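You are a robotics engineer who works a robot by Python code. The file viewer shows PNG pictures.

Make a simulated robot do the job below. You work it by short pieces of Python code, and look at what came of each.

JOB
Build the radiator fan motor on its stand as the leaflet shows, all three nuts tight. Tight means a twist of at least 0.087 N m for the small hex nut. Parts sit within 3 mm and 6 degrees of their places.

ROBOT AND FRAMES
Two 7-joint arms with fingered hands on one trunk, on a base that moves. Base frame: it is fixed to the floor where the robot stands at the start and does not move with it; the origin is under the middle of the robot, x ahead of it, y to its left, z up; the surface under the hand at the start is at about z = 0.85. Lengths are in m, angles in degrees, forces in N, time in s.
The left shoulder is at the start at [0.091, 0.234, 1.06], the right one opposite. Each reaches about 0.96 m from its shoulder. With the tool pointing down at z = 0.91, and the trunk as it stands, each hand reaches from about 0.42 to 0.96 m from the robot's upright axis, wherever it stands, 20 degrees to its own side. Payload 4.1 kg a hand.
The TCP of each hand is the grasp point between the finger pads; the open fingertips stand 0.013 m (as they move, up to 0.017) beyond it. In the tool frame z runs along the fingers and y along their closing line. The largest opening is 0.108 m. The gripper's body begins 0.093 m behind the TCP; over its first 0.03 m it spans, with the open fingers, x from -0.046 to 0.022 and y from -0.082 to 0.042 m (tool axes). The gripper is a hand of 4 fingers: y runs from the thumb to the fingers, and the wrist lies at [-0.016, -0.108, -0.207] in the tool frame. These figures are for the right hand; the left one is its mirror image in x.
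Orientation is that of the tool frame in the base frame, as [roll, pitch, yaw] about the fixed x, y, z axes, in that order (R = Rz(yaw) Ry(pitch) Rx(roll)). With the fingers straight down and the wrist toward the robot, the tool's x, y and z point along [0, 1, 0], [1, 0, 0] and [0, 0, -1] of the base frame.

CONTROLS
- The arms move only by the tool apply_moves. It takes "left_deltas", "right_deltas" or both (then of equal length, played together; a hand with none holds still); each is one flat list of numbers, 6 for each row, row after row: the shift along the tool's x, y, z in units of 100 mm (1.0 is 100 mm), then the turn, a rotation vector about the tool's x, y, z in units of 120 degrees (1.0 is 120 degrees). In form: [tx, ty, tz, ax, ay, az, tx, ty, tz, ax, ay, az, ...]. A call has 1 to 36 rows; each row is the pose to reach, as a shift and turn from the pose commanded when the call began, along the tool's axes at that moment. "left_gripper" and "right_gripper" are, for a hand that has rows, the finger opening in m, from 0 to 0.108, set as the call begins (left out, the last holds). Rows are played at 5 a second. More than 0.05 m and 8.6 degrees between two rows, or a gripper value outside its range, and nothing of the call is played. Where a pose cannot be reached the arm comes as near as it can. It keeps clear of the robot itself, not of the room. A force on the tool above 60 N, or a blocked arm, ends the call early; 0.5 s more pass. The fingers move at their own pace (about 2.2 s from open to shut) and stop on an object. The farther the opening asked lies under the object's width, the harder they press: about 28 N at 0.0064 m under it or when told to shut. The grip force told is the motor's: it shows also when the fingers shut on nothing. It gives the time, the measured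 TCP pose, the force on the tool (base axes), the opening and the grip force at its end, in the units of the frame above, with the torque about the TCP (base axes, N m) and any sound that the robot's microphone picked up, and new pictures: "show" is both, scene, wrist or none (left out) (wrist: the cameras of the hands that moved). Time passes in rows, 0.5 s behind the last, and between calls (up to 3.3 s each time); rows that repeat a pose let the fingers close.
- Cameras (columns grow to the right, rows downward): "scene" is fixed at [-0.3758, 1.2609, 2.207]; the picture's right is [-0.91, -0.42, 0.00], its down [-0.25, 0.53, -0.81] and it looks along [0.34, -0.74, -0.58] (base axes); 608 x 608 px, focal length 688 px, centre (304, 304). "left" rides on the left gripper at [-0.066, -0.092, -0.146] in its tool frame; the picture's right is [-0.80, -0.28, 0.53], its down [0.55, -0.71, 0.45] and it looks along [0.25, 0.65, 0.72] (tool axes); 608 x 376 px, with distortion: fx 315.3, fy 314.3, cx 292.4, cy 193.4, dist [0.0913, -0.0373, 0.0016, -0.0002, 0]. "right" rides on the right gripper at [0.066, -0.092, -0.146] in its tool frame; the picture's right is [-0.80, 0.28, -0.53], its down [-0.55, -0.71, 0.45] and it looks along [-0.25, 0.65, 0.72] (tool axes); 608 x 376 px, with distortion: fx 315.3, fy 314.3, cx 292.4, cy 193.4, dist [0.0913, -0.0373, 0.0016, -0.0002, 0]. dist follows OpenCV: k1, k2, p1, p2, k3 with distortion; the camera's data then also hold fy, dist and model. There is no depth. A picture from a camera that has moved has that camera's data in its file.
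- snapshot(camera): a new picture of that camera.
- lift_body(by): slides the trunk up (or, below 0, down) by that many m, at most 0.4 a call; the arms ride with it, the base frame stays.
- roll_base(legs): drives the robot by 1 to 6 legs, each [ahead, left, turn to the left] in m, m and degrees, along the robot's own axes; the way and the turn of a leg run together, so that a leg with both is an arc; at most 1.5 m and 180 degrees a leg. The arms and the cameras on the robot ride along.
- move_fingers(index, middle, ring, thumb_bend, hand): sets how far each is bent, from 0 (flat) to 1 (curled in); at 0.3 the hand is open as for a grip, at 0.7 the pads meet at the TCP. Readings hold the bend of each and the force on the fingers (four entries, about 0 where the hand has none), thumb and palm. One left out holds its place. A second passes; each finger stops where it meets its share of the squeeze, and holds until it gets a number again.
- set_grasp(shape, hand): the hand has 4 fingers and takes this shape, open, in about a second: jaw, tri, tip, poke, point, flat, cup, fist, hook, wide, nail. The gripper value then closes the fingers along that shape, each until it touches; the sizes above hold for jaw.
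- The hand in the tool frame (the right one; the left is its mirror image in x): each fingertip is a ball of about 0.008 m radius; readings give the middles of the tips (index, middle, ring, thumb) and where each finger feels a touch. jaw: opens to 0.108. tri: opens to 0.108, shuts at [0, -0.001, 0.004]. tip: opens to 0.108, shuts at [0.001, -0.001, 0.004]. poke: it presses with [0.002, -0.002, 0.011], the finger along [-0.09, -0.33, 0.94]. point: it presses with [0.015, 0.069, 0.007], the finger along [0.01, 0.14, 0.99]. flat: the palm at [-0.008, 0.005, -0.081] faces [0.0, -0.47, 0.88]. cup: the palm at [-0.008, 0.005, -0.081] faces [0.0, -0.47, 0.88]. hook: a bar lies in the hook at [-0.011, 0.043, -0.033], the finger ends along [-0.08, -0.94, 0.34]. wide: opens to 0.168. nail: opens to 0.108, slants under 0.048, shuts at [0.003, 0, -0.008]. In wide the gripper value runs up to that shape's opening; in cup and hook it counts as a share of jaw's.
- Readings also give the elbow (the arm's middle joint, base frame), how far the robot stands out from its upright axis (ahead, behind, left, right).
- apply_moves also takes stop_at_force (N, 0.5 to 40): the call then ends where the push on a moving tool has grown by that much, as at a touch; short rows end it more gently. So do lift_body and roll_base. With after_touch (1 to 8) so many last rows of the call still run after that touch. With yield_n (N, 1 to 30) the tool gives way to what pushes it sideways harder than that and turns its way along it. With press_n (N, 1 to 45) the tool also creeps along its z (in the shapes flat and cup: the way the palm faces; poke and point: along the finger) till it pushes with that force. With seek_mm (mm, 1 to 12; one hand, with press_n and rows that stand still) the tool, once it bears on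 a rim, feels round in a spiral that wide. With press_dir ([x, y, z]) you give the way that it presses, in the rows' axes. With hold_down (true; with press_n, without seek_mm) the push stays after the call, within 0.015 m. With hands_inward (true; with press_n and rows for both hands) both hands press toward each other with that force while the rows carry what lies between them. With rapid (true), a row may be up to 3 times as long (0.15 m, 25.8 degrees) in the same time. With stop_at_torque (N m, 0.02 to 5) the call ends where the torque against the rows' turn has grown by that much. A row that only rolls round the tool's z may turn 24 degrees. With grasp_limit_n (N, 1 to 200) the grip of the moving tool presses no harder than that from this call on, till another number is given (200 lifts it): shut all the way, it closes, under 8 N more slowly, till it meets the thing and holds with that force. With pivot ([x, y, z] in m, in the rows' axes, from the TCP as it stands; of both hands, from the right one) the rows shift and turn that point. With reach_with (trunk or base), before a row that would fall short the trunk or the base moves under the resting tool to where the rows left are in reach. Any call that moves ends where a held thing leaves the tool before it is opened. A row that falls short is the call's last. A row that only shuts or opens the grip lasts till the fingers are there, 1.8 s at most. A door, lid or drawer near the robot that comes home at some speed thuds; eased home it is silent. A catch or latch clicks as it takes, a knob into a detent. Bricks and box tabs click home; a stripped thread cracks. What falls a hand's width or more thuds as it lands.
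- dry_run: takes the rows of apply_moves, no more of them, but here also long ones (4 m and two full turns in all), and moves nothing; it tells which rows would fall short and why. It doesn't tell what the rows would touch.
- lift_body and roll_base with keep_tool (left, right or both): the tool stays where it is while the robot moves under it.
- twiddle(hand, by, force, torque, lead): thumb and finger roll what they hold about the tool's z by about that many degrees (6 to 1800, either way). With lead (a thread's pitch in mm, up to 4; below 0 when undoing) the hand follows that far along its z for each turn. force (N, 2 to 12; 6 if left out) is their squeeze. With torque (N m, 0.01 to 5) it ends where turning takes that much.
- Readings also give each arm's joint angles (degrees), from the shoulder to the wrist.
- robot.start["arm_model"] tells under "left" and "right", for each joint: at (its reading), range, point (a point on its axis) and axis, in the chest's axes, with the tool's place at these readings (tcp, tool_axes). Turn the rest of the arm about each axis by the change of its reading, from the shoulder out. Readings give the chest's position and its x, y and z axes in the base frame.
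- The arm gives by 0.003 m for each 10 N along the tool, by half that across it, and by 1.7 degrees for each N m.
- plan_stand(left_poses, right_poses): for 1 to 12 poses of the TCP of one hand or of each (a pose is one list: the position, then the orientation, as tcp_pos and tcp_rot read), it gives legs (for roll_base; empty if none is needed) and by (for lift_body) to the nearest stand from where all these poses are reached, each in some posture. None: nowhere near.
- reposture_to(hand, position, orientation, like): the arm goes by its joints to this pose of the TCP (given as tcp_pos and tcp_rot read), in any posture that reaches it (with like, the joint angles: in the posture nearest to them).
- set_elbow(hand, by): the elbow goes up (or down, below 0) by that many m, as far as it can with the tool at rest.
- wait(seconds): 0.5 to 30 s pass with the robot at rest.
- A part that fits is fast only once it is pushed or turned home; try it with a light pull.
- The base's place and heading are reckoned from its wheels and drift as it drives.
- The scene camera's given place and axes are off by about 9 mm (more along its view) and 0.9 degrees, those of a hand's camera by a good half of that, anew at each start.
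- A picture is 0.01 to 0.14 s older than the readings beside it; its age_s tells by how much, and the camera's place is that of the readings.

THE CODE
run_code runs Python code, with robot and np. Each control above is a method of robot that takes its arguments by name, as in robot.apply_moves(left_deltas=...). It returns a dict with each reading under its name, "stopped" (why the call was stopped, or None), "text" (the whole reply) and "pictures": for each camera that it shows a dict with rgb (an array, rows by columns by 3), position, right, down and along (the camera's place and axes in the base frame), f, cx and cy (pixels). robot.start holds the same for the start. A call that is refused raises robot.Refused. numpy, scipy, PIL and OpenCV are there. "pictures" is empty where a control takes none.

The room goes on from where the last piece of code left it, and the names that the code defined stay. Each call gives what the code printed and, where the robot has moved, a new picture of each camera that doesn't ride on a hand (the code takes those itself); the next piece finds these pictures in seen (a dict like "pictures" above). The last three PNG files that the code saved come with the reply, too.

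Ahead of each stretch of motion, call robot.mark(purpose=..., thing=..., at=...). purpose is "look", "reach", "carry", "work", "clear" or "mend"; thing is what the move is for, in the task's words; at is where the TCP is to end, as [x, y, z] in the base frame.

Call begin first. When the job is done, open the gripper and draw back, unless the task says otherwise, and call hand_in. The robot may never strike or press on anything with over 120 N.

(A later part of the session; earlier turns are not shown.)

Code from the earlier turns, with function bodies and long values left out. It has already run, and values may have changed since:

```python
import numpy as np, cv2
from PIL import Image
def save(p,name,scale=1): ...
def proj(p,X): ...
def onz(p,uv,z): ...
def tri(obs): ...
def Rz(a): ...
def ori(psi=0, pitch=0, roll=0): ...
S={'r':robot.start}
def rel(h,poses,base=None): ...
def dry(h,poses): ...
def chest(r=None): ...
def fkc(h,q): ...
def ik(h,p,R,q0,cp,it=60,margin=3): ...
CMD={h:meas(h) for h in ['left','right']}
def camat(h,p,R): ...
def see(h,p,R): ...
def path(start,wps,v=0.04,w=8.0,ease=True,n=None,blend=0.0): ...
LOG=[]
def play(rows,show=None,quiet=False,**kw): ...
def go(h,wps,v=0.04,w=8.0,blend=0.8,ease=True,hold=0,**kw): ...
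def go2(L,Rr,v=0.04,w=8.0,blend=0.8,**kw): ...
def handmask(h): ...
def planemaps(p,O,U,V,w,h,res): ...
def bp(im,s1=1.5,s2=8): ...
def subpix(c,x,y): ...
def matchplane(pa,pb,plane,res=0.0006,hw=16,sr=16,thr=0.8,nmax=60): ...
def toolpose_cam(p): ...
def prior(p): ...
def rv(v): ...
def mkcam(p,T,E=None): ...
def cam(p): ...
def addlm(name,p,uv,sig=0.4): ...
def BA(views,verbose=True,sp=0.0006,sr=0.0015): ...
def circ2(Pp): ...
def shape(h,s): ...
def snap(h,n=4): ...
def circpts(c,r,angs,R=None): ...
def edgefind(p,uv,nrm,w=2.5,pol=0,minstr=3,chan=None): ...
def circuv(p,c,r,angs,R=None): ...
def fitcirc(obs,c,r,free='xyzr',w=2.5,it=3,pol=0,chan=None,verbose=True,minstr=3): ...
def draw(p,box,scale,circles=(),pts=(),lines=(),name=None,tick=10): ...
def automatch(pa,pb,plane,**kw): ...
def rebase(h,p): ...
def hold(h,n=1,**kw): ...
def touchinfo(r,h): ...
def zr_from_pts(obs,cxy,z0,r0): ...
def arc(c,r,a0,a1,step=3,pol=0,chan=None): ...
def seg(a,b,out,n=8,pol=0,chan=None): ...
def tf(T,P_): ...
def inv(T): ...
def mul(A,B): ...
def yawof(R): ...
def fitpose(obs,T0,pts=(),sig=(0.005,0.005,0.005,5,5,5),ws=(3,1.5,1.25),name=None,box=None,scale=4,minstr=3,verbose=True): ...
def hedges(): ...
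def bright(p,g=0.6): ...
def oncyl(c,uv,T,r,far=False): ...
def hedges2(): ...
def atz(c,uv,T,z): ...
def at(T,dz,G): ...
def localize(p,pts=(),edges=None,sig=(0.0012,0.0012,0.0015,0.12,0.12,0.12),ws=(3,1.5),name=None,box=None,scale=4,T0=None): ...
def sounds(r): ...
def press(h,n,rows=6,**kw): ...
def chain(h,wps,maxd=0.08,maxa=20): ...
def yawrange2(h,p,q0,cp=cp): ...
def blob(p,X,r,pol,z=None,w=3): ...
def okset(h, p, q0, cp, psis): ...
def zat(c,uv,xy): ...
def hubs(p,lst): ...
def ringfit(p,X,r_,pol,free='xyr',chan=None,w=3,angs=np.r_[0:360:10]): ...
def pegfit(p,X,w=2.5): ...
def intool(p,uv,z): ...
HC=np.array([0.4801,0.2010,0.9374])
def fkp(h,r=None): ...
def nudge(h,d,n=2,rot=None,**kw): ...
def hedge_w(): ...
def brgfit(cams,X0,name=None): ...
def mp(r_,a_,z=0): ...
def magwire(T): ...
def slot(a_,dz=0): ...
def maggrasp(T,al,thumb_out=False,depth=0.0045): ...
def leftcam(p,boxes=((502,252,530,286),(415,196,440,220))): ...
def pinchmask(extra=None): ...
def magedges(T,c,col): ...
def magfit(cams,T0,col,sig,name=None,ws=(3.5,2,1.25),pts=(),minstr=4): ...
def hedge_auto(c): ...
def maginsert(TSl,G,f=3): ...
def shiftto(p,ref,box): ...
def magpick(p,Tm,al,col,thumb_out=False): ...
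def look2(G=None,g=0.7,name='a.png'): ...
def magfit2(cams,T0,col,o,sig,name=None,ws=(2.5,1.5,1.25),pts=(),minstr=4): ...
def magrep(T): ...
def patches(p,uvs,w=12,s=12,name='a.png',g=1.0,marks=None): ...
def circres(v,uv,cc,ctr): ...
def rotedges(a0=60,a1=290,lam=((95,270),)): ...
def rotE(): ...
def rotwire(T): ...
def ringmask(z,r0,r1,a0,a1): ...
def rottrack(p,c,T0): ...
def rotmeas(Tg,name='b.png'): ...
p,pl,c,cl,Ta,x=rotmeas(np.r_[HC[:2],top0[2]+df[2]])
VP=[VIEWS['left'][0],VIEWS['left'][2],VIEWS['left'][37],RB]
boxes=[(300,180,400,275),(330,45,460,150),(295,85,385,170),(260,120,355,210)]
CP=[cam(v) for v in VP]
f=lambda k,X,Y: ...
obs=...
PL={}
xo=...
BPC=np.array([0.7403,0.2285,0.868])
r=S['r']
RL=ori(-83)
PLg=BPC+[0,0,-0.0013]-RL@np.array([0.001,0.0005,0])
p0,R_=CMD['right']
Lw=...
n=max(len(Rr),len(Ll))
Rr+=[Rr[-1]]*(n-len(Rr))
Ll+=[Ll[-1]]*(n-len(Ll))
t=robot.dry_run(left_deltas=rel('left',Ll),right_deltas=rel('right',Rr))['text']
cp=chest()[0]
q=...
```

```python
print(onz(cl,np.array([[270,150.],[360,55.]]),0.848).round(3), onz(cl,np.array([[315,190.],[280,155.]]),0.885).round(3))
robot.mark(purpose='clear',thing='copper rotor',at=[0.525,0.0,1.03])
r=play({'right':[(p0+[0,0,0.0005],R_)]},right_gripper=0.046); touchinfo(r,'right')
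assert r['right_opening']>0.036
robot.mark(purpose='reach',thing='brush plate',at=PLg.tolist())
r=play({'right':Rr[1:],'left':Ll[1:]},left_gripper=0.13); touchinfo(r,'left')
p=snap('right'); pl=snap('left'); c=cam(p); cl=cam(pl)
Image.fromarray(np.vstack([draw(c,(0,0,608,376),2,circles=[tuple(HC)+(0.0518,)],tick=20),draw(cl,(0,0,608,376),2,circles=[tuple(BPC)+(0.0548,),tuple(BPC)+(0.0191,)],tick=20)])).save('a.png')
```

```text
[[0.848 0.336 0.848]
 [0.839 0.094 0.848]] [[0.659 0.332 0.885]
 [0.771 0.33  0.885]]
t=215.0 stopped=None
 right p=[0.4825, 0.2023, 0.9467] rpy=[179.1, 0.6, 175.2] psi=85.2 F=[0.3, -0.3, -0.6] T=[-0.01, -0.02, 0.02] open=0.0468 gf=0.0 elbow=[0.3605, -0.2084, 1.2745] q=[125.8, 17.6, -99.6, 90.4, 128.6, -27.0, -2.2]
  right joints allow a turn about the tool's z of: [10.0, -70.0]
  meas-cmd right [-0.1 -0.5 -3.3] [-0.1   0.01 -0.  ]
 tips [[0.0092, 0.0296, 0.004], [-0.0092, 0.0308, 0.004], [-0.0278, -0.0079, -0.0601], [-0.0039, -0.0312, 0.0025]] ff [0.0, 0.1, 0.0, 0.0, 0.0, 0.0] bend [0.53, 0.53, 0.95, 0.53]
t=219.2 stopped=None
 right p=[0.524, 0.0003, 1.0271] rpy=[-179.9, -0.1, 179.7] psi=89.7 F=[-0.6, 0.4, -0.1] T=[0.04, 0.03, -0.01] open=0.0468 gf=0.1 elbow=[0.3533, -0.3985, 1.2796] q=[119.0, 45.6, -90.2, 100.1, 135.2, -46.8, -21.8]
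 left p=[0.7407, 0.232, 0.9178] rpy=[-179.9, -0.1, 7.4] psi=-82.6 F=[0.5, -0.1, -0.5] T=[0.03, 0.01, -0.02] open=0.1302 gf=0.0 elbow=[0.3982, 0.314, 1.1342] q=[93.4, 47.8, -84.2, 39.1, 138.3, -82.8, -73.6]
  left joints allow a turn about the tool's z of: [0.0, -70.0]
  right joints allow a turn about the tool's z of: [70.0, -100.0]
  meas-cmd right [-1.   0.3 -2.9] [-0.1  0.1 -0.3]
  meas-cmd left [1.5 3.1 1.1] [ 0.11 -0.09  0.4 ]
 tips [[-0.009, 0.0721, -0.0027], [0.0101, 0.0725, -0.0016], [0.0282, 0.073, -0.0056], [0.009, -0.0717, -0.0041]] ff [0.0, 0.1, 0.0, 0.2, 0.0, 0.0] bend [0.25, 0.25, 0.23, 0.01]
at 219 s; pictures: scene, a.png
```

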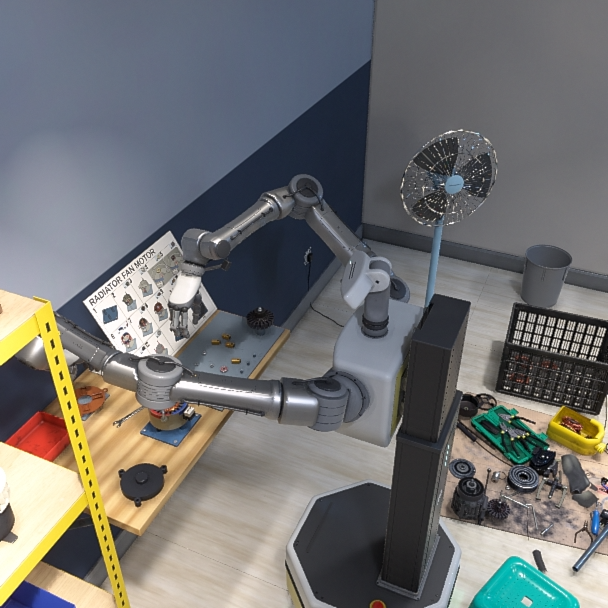

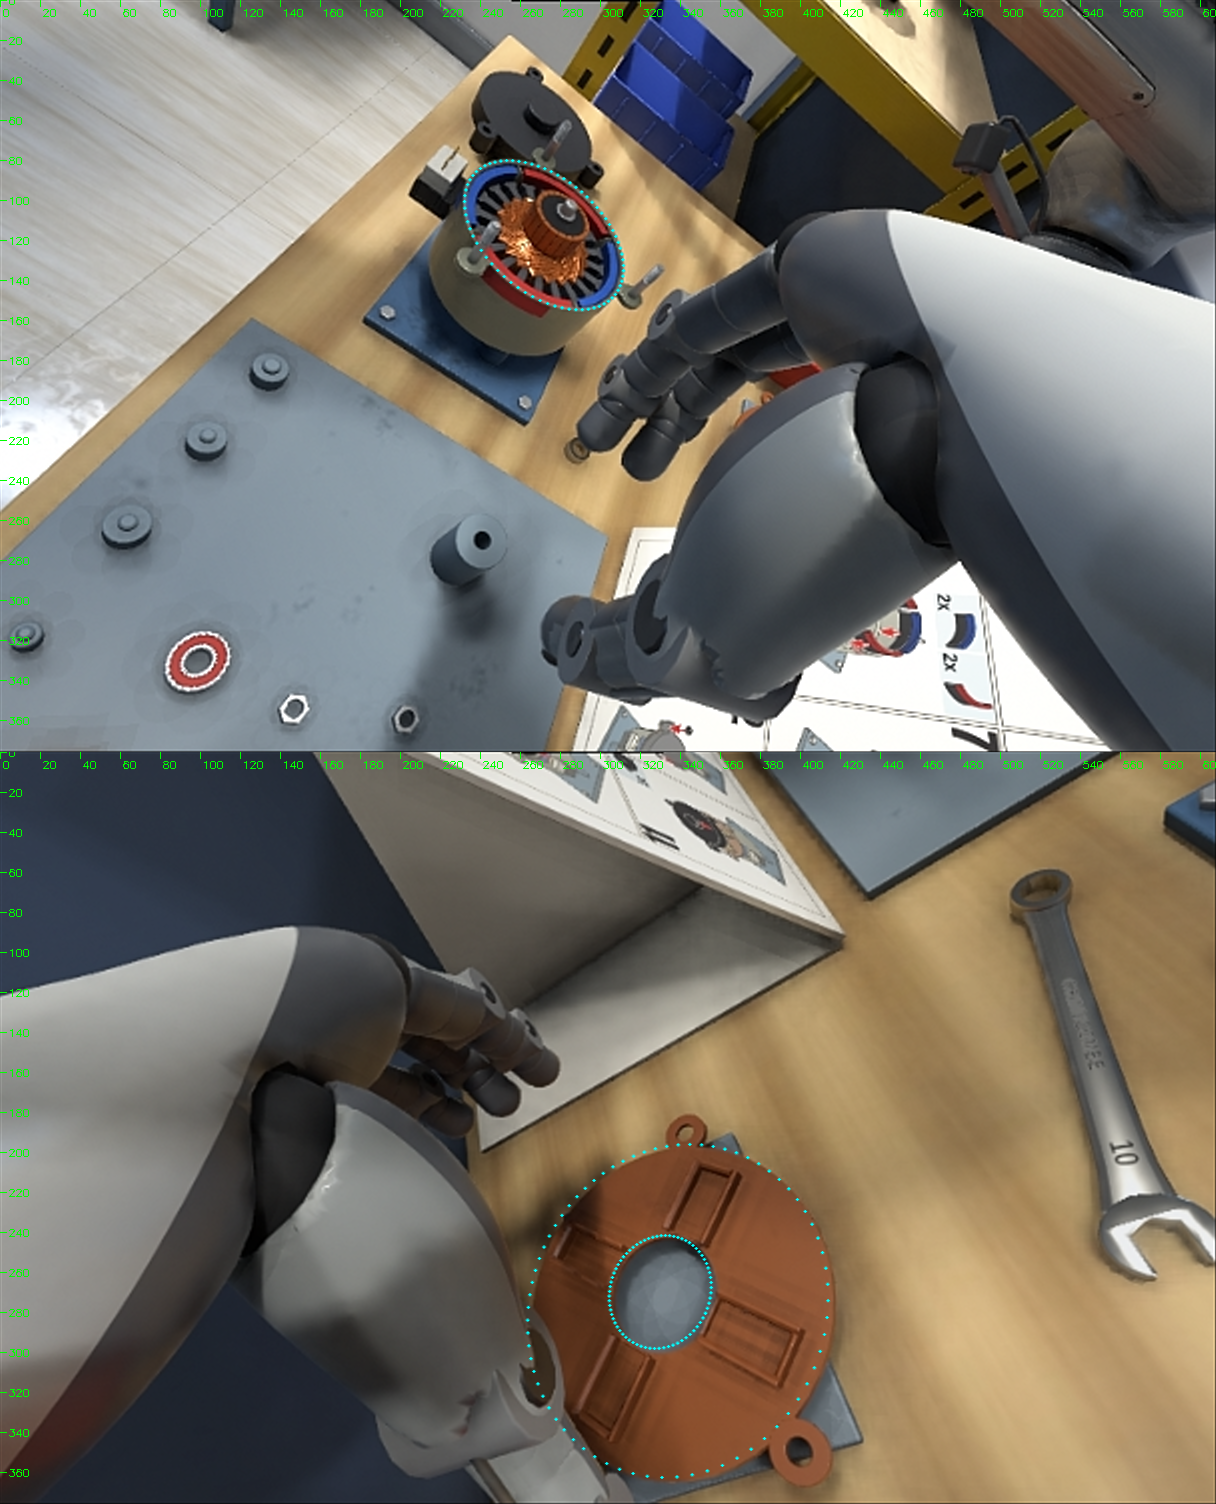

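```python
LP1=pl; RW=p
ang=np.r_[np.arange(-98,-40,3),np.arange(80,100,3),np.arange(130,228,3)]
xo=fitcirc([(cl,ang)],BPC,0.0548,'xyr',w=3,chan=(-1,1,0))
xi=fitcirc([(cl,np.arange(0,360,5))],BPC,0.0191,'xyr',w=3,chan=(1,0,-1))
xi=fitcirc([(cl,np.arange(0,360,5))]+[(CP[j],np.arange(90,270,6)) for j in range(3)],BPC,0.0191,'xyzr',w=3,chan=(1,0,-1))
draw(bright(cl,0.7),(255,175,435,376),7,circles=[tuple(xo)],name='a.png')
# top view
def ortho(cc,ctr,z,half=0.075,s=10000,name=None):
    n=int(2*half*s); g=(np.arange(n)+0.5)/s-half
    X=np.stack([ctr[0]-g[:,None]+0*g[None,:],ctr[1]-g[None,:]+0*g[:,None],np.full((n,n),z)],-1)
    uv=proj(cc,X.reshape(-1,3)).reshape(n,n,2).astype(np.float32)
    im=cv2.remap(np.ascontiguousarray(cc['rgb']),uv[...,0],uv[...,1],cv2.INTER_CUBIC)
    for k in np.arange(-int(half*100),int(half*100)+1):
        q=int((half-k/100)*s); cv2.line(im,(q,0),(q,8),(0,255,0),1); cv2.line(im,(0,q),(8,q),(0,255,0),1); cv2.putText(im,str(k*10),(q+2,20),0,0.4,(0,255,0),1); cv2.putText(im,str(k*10),(10,q+4),0,0.4,(0,255,0),1)
    if name: Image.fromarray(im).save(name)
    return im
ortho(bright(cl,0.7),xo[:2],0.868,s=8000,name='b.png');
```

```text
circle [0.739  0.2304 0.868  0.0546] n [54] med 0.19
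circle [0.7388 0.2303 0.868  0.019 ] n [67] med 0.23
circle [0.7387 0.23   0.8684 0.0187] n [65, 30, 21, 28] med 0.56
at 219 s; pictures: a.png, b.png
```

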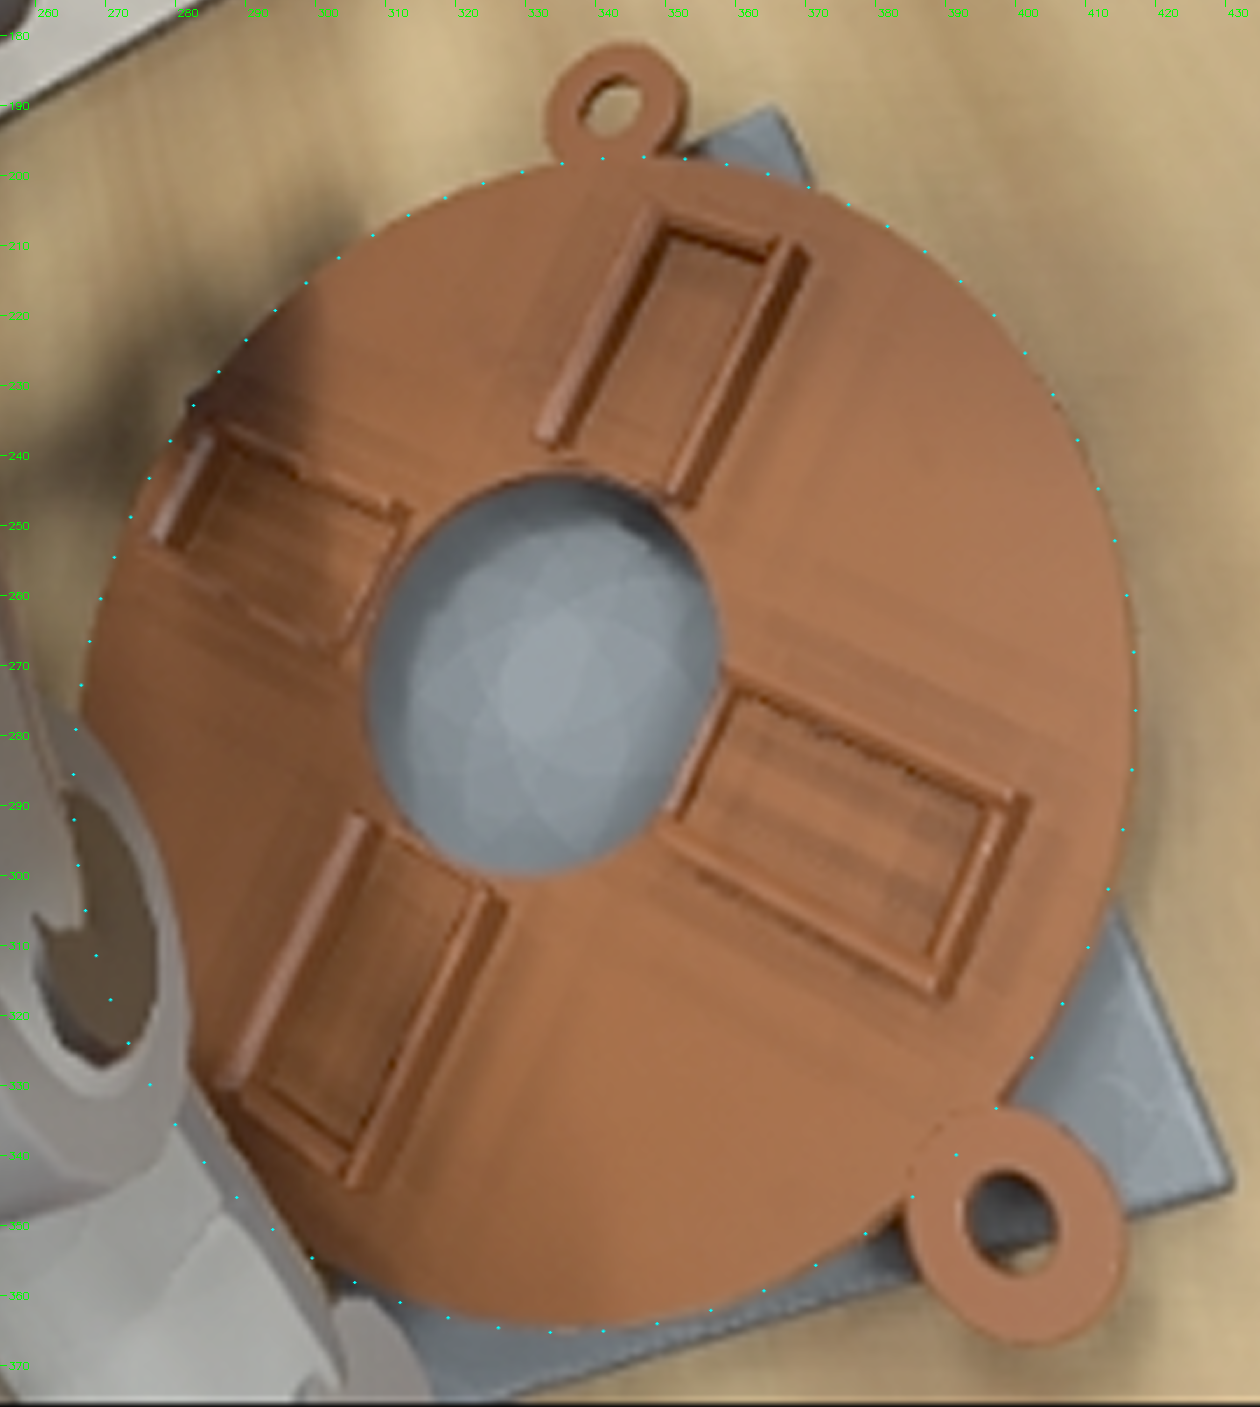

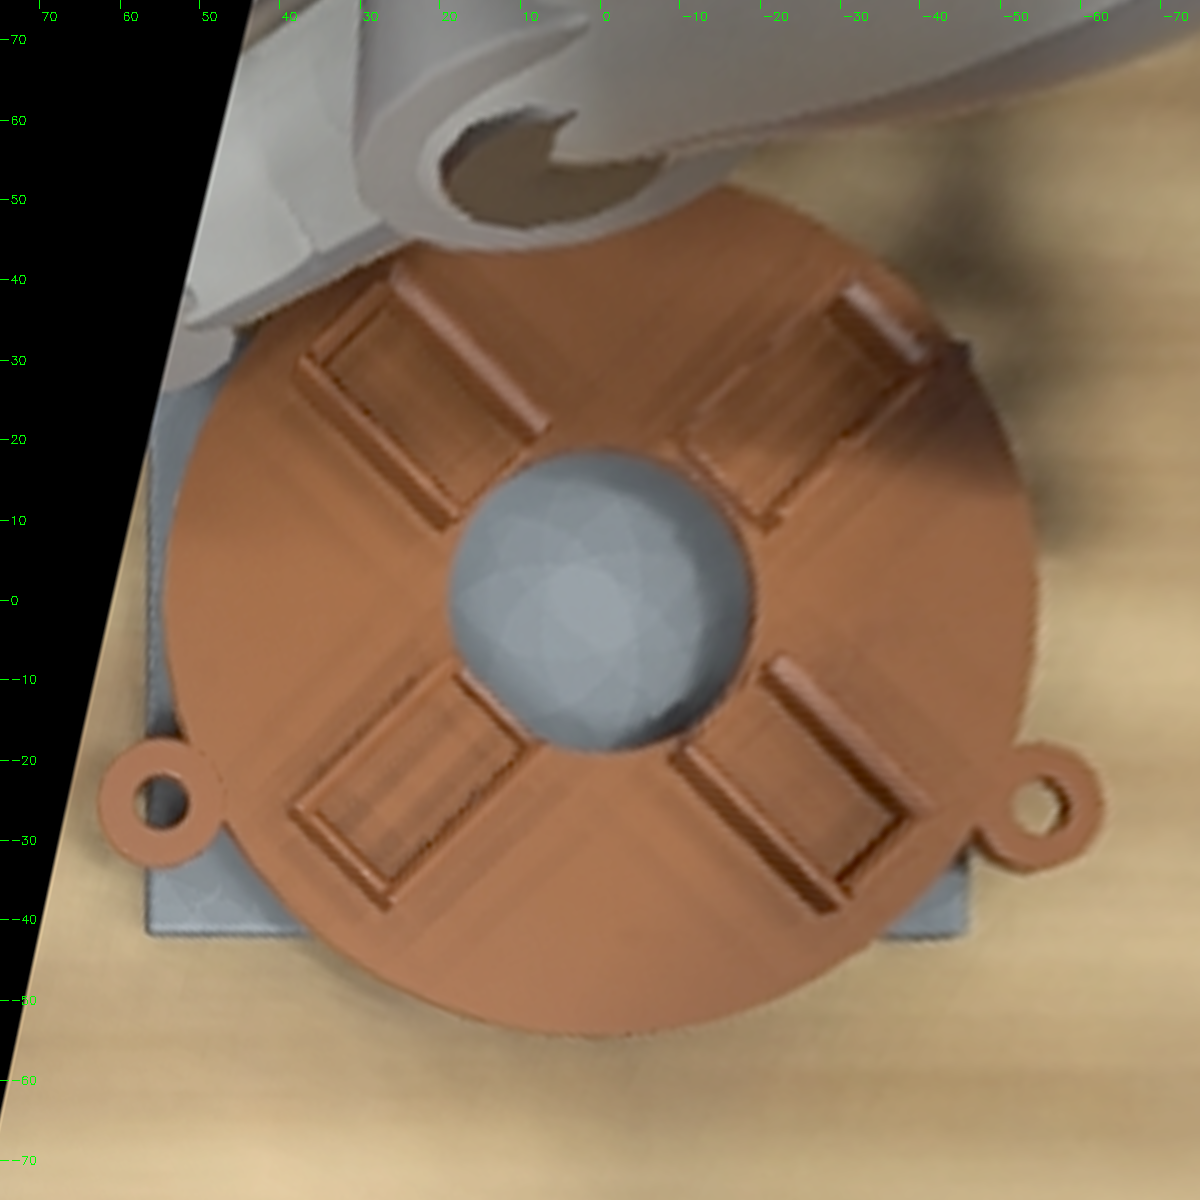

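```python
BPm=np.array([0.7389,0.2303,0.868])
RL=ori(-82.5); PLg=BPm+[0,0,-0.0013]-RL@np.array([0.003,0.0,0.001]); print(PLg)
T=cl['T']; print((T[0]-CMD['left'][0])*1000)
CMD['left']=((T[0]+CMD['left'][0])/2,CMD['left'][1])
r=go('left',[(PLg+[0,0,0.02],RL),(PLg+[0,0,0.005],RL),(PLg,RL)],v=0.013); touchinfo(r,'left')
pl=snap('left'); cl=cam(pl); LP2=pl
PLR,PLI=0.0546,0.019
def plE(ang=np.r_[np.arange(-225,-132,3)],lugs=(115,-115),inner=(0,355)):
    E=[arc((0,0,0),PLR,-228,-130,3,chan=(-1,1,0)),arc((0,0,0),PLI,inner[0],inner[1],5,chan=(1,0,-1))]
    for a in lugs: E.append(arc(mp(0.061,a),0.008,a-100,a+100,10,chan=(-1,1,0)))
    return E
def plwire(T):
    a=np.arange(0,361,5); return [tf(T,circpts((0,0,0),r_,a)) for r_ in (PLR,PLI)]+[tf(T,circpts(mp(0.061,k),r_,a)) for k in (0,115,-115) for r_ in (0.008,0.0035)]
TP=fitpose([(cl,plE())],(BPm,Rz(-0.3)),sig=(0.003,0.003,0.002,0.1,0.1,1),ws=(5,3,1.5))
print('in tool',tf(inv(cl['T']),TP[0]).round(4))
draw(bright(cl,0.7),(180,120,440,376),5,lines=plwire(TP),name='a.png');
```

```text
[0.73592567 0.22990842 0.8677    ]
[1.66836506 2.80785318 0.13609738]
t=220.5 stopped=None
 left p=[0.737, 0.2295, 0.8686] rpy=[-179.9, -0.1, 7.2] psi=-82.8 F=[-0.5, 0.4, -0.1] T=[-0.02, 0.0, -0.02] open=0.1302 gf=0.1 elbow=[0.3909, 0.3298, 1.114] q=[89.2, 49.4, -83.7, 45.0, 137.2, -77.4, -73.7]
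  left joints allow a turn about the tool's z of: [10.0, -60.0]
  meas-cmd left [ 1.1 -0.4  0.9] [ 0.11 -0.09 -0.3 ]
 tips [[-0.009, 0.0721, -0.0027], [0.0101, 0.0725, -0.0016], [0.0282, 0.073, -0.0056], [0.009, -0.0717, -0.0041]] ff [0.1, 0.1, 0.1, 0.1, 0.1, 0.1] bend [0.25, 0.25, 0.23, 0.01]
pose [0.74   0.2283 0.8668] yaw -0.12 zaxis [0.2  0.11] n 124 med px 0.35 sd [0.05 0.07 0.13] [0.09 0.09 0.07]
in tool [[0.0028 0.0012 0.002 ]]
at 221 s; pictures: scene, a.png
```

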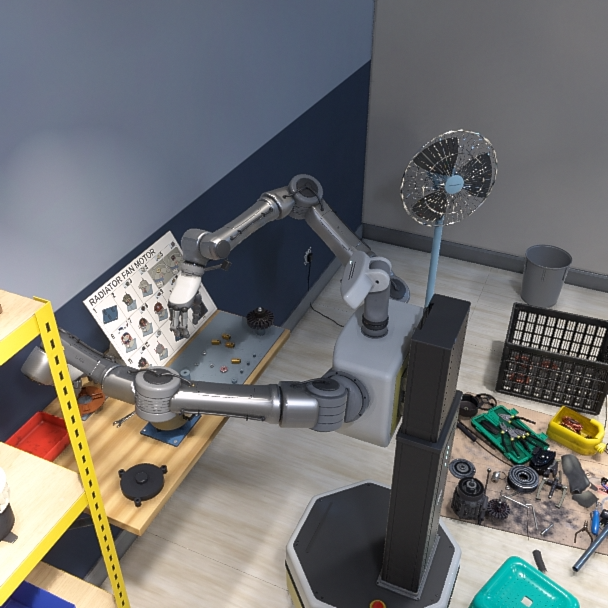

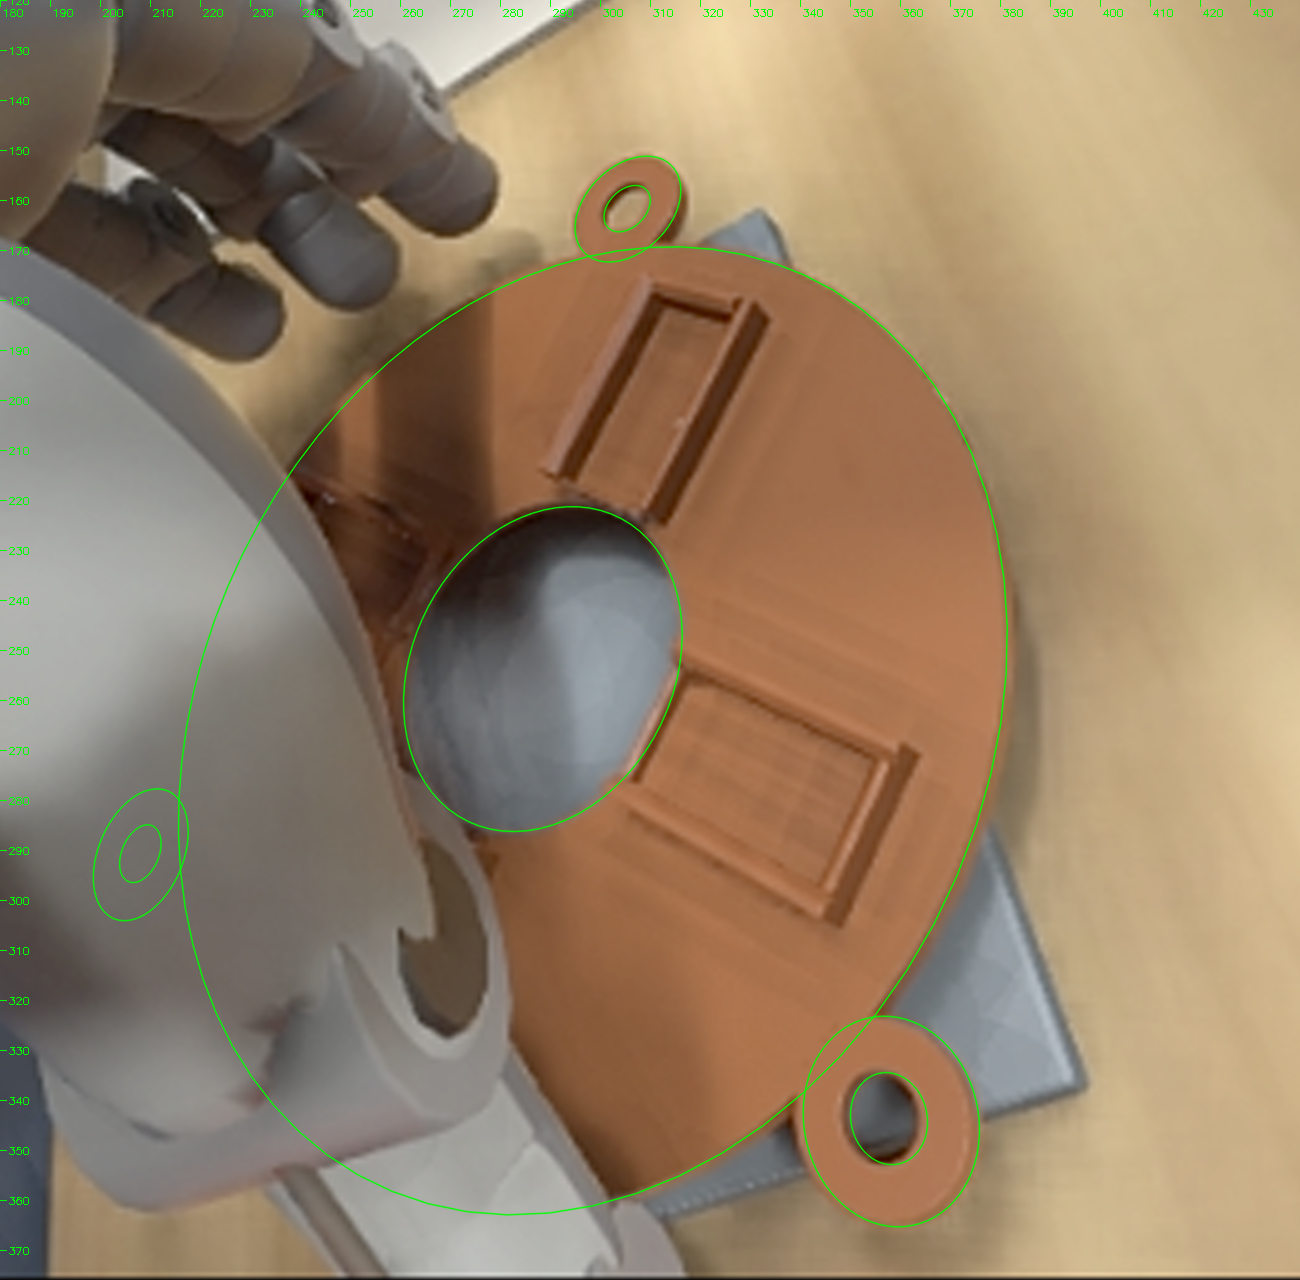

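```python
p0,R_=CMD['left']
r=play({'left':[(p0+[0,-0.0005,-0.002],R_)]},quiet=True)
r=hold('left',1,left_gripper=0.09,grasp_limit_n=14); touchinfo(r,'left')
pl=snap('left'); cl=cam(pl); LP3=pl
TP=fitpose([(cl,plE())],TP,sig=(0.003,0.003,0.002,1,1,1),ws=(5,3,1.5))
print('in tool',tf(inv(cl['T']),TP[0]).round(4))
draw(bright(cl,0.7),(180,120,440,376),5,lines=plwire(TP),name='a.png');
```

```text
t=222.7 stopped=None
 left p=[0.7361, 0.2267, 0.8688] rpy=[-179.9, -0.3, 7.4] psi=-82.6 F=[-0.9, -0.5, 4.2] T=[0.14, -0.01, -0.01] open=0.1044 gf=13.6 elbow=[0.3913, 0.3329, 1.1119] q=[89.2, 49.5, -83.7, 45.5, 137.1, -77.0, -73.4]
  left_mean force: [0.04, 0.31, 1.0]
  left_touch: [[-0.0079, 0.0505, -0.0005], [0.0087, 0.0506, 0.0018], [0.0251, 0.0479, 0.0004], [0.0075, -0.0566, 0.0015]]
  right_mean force: [0.11, 0.12, 0.09]
  left joints allow a turn about the tool's z of: [10.0, -60.0]
  meas-cmd left [ 0.2 -2.7  3.1] [ 0.14 -0.28 -0.1 ]
 tips [[-0.0087, 0.0557, 0.0052], [0.0104, 0.056, 0.005], [0.0282, 0.0521, 0.0013], [0.0077, -0.0627, 0.0008]] ff [6.5, 3.8, 1.4, 0.1, 12.0, 0.1] bend [0.34, 0.34, 0.37, 0.32]
pose [0.739  0.2307 0.8678] yaw -0.56 zaxis [1.27 1.05] n 100 med px 0.23 sd [0.09 0.14 0.24] [0.24 0.2  0.11]
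in tool [[ 0.0037 -0.0027  0.0005]]
at 223 s; pictures: scene, a.png
```

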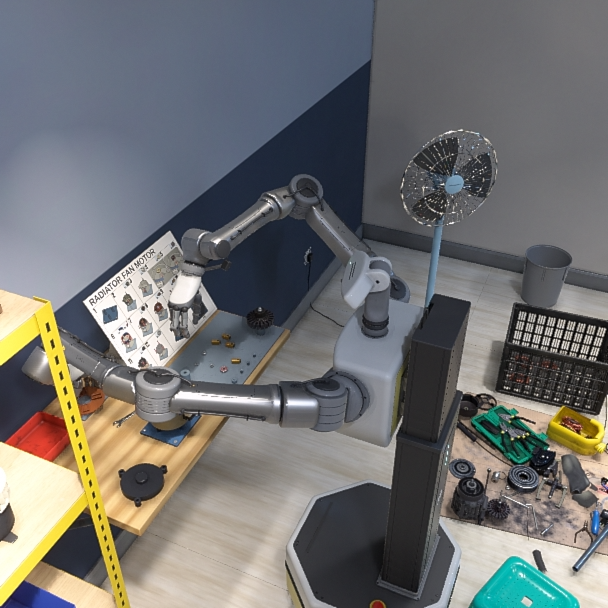

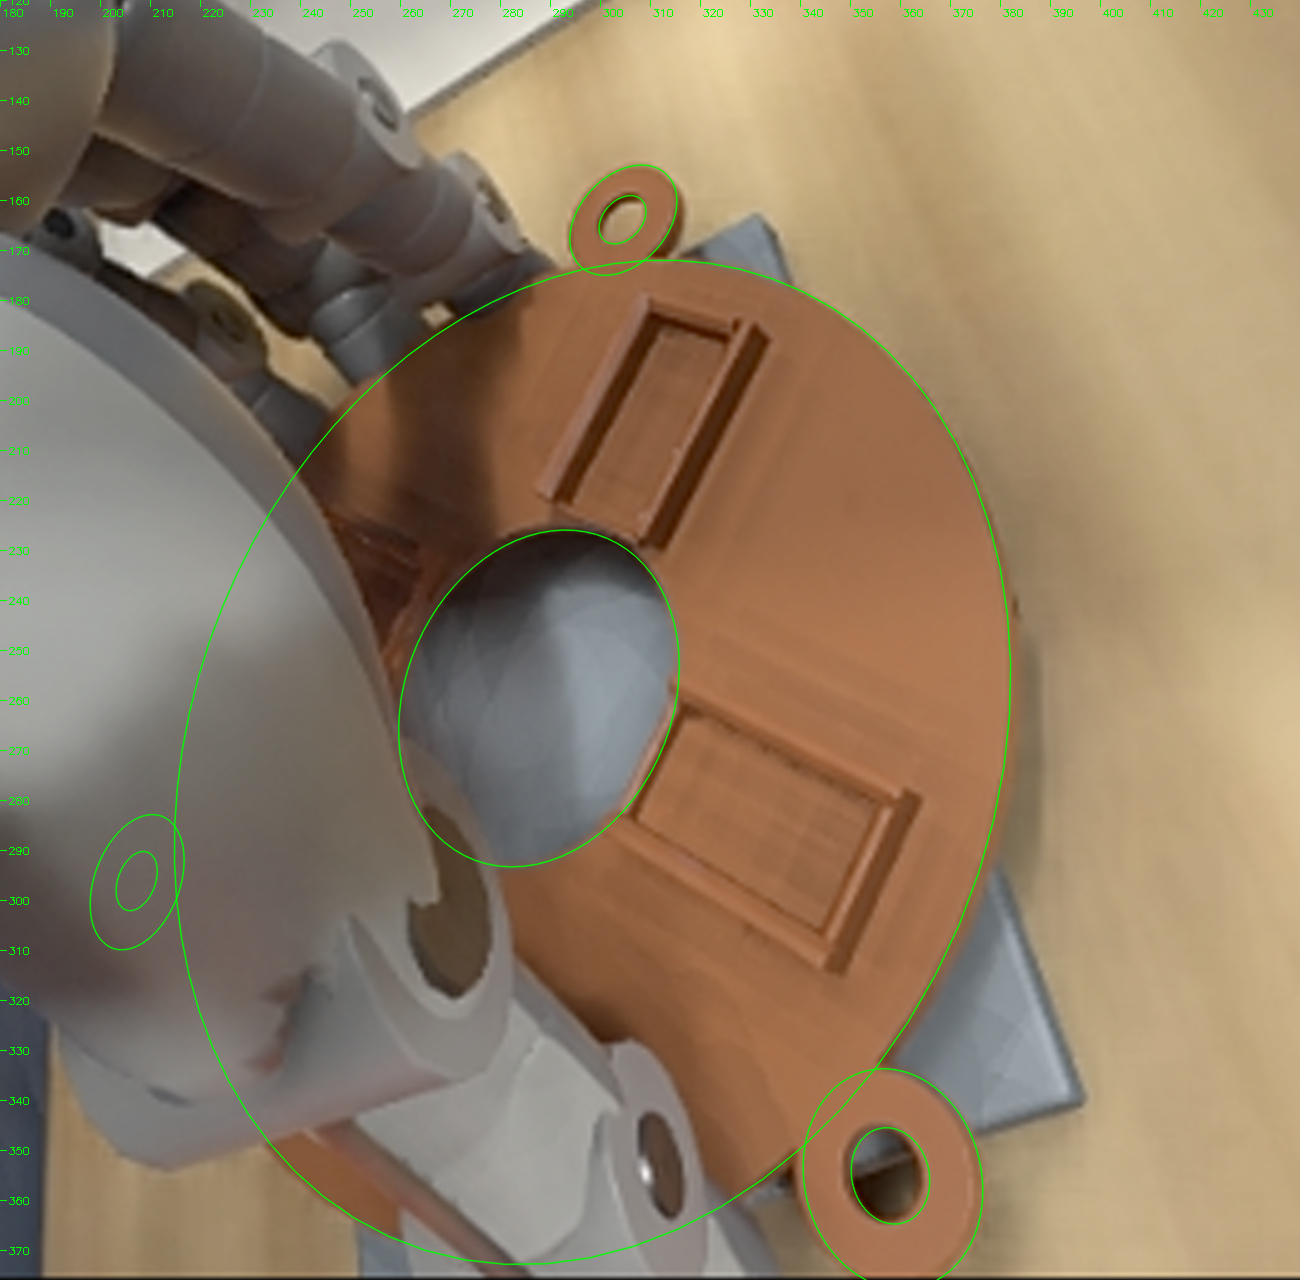

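```python
GP=mul(inv(cl['T']),TP); TPs=(HC+[0,0,0.0025],Rz(-0.6))
robot.mark(purpose='carry',thing='brush plate',at=at(TPs,0,GP)[0].tolist())
p0,R_=CMD['left']
r=play({'left':[(p0+[0,0,d],R_) for d in (0.004,0.010,0.019,0.030,0.04,0.045)]}); touchinfo(r,'left')
pl=snap('left'); cl=cam(pl); LP4=pl
TP=fitpose([(cl,plE())],mul(cl['T'],GP),sig=(0.002,0.002,0.001,2,2,1),ws=(5,3,1.5))
GP=mul(inv(cl['T']),TP); print('in tool',GP[0].round(4))
draw(bright(cl,0.7),(180,120,440,376),5,lines=plwire(TP),name='a.png');
```

```text
CMD reset to measured
t=224.8 stopped=stopped in row 6 (left hand): the held thing left the tool; the commanded pose is now the measured one
 left p=[0.7361, 0.228, 0.9123] rpy=[-179.9, -0.1, 7.7] psi=-82.3 F=[0.5, -0.2, 0.3] T=[-0.02, 0.0, -0.01] open=0.0916 gf=14.4 elbow=[0.3932, 0.3255, 1.1366] q=[92.5, 49.6, -83.8, 43.4, 137.5, -80.5, -71.9]
  left joints allow a turn about the tool's z of: [10.0, -70.0]
  stopped in row 6 (left hand): the held thing left the tool; the commanded pose is now the measured one
  meas-cmd left [0. 0. 0.] [0. 0. 0.]
 tips [[-0.0082, 0.0512, 0.0056], [0.0101, 0.0511, 0.0059], [0.0265, 0.053, 0.0005], [0.0052, -0.0475, 0.0042]] ff [0.0, 0.0, 0.0, 0.0, 0.0, 0.0] bend [0.37, 0.38, 0.37, 0.36]
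pose [0.7385 0.2299 0.9103] yaw -1.37 zaxis [ 0.4  -0.89] n 28 med px 0.48 sd [0.27 0.33 0.53] [0.52 0.63 0.21]
in tool [ 0.0022 -0.0014  0.0012]
at 225 s; pictures: scene, a.png
```

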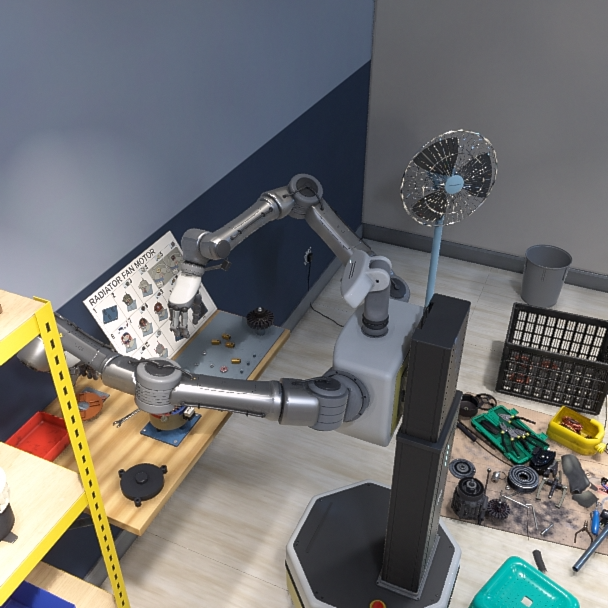

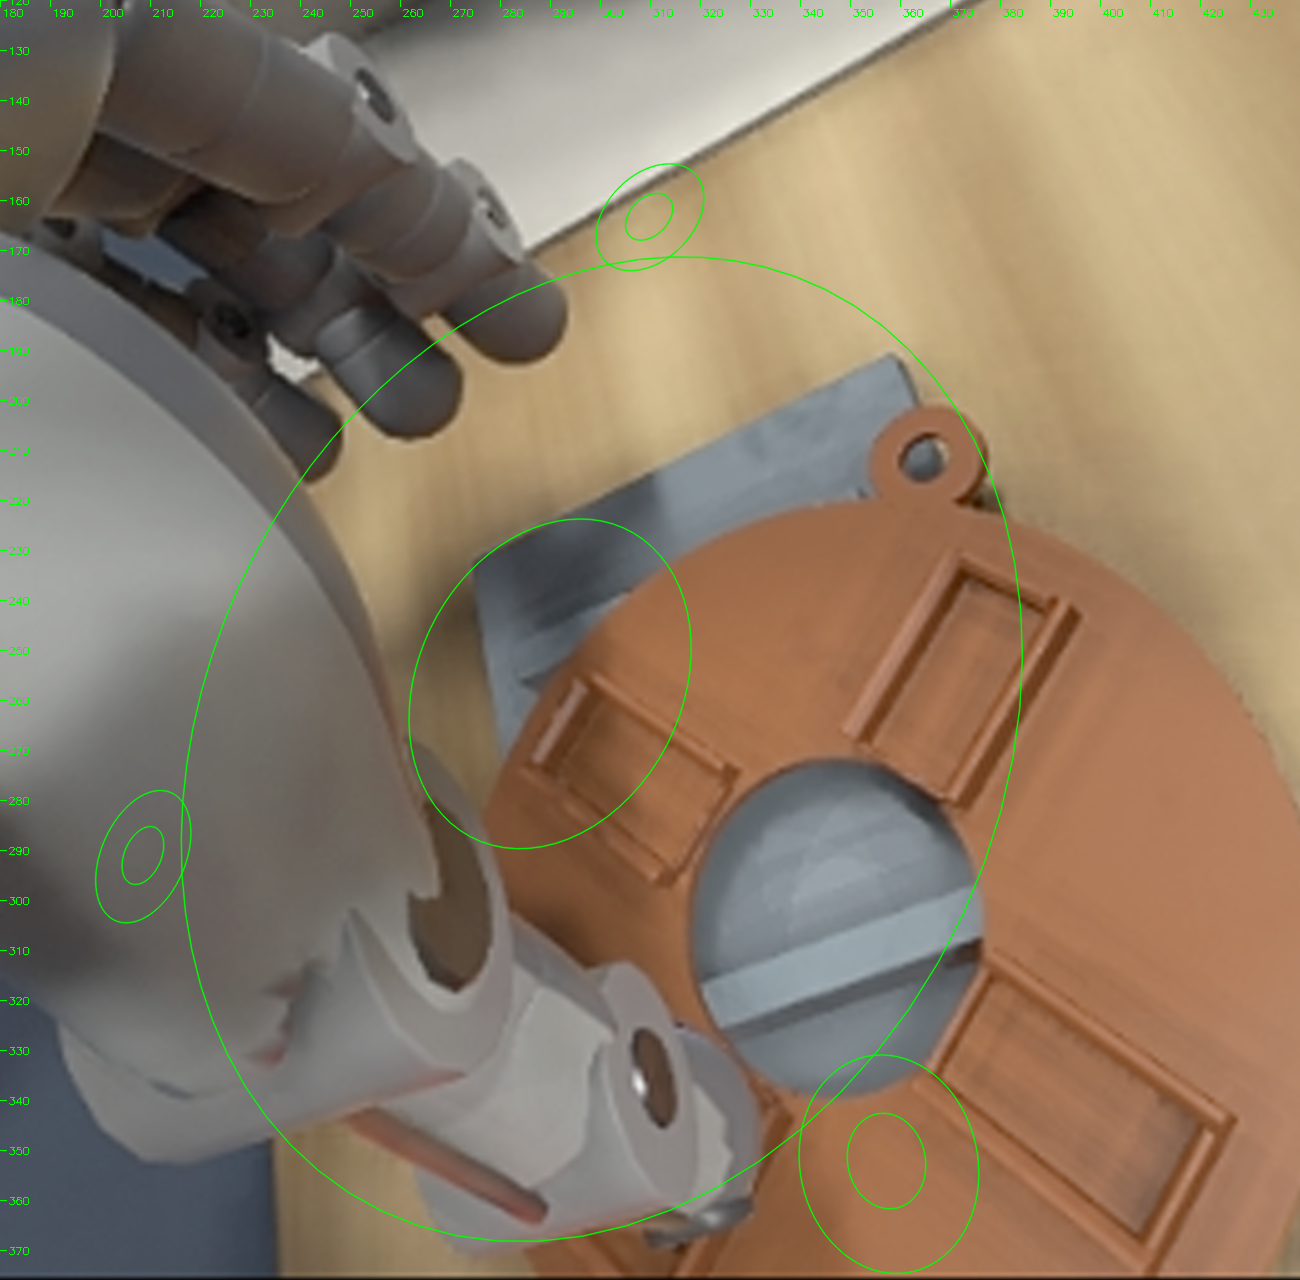

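```python
print(r['text'][-1500:])
save(pl,'a.png',2.5)
ortho(bright(cl,0.7),[0.735,0.245],0.868,half=0.09,s=7000,name='b.png');
```

```text
time_s: 224.8
left_tcp_pos: [0.7361, 0.228, 0.9123]
left_tcp_rot: [-179.9, -0.1, 7.7]
left_force: [0.5, -0.2, 0.3]
left_wrist_torque: [-0.02, 0.0, -0.01]
left_opening: 0.0916
left_gripper_force: 14.4
left_shape: wide
left_bend: [0.37, 0.38, 0.37, 0.36]
left_finger forces: [0.0, 0.0, 0.0, 0.0, 0.0, 0.0]
left_fingertips: [[-0.0082, 0.0512, 0.0056], [0.0101, 0.0511, 0.0059], [0.0265, 0.053, 0.0005], [0.0052, -0.0475, 0.0042]]
left_joint angles: [92.5, 49.6, -83.8, 43.4, 137.5, -80.5, -71.9]
left_elbow: [0.3932, 0.3255, 1.1366]
right_tcp_pos: [0.5241, 0.0003, 1.0271]
right_tcp_rot: [-179.9, -0.1, 179.7]
right_force: [0.5, -0.1, 0.8]
right_wrist_torque: [-0.02, -0.03, 0.0]
right_opening: 0.0468
right_gripper_force: 0.2
right_shape: tri
right_bend: [0.53, 0.53, 0.95, 0.53]
right_finger forces: [0.0, 0.0, 0.0, 0.0, 0.0, 0.1]
right_fingertips: [[0.0092, 0.0296, 0.004], [-0.0092, 0.0308, 0.004], [-0.0278, -0.0079, -0.0601], [-0.0039, -0.0312, 0.0025]]
right_joint angles: [118.9, 45.5, -90.3, 100.3, 135.1, -46.5, -21.8]
right_elbow: [0.359, -0.3985, 1.2817]
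left joints allow a turn about the tool's z of: [10.0, -70.0]
trunk travel left (down, up): [-0.55, 0.39]
robot x, y, heading: [-0.0406, -0.0697, 0.1]
stands out: [0.829, 0.289, 0.47, 0.394]
chest position: [-0.0349, -0.0704, 1.0429]
chest axes: [[1.0, -0.0008, -0.0051], [0.0008, 1.0, -0.001], [0.0051, 0.001, 1.0]]
stopped in row 6 (left hand): the held thing left the tool; the commanded pose is now the measured one
at 225 s; pictures: a.png, b.png
```

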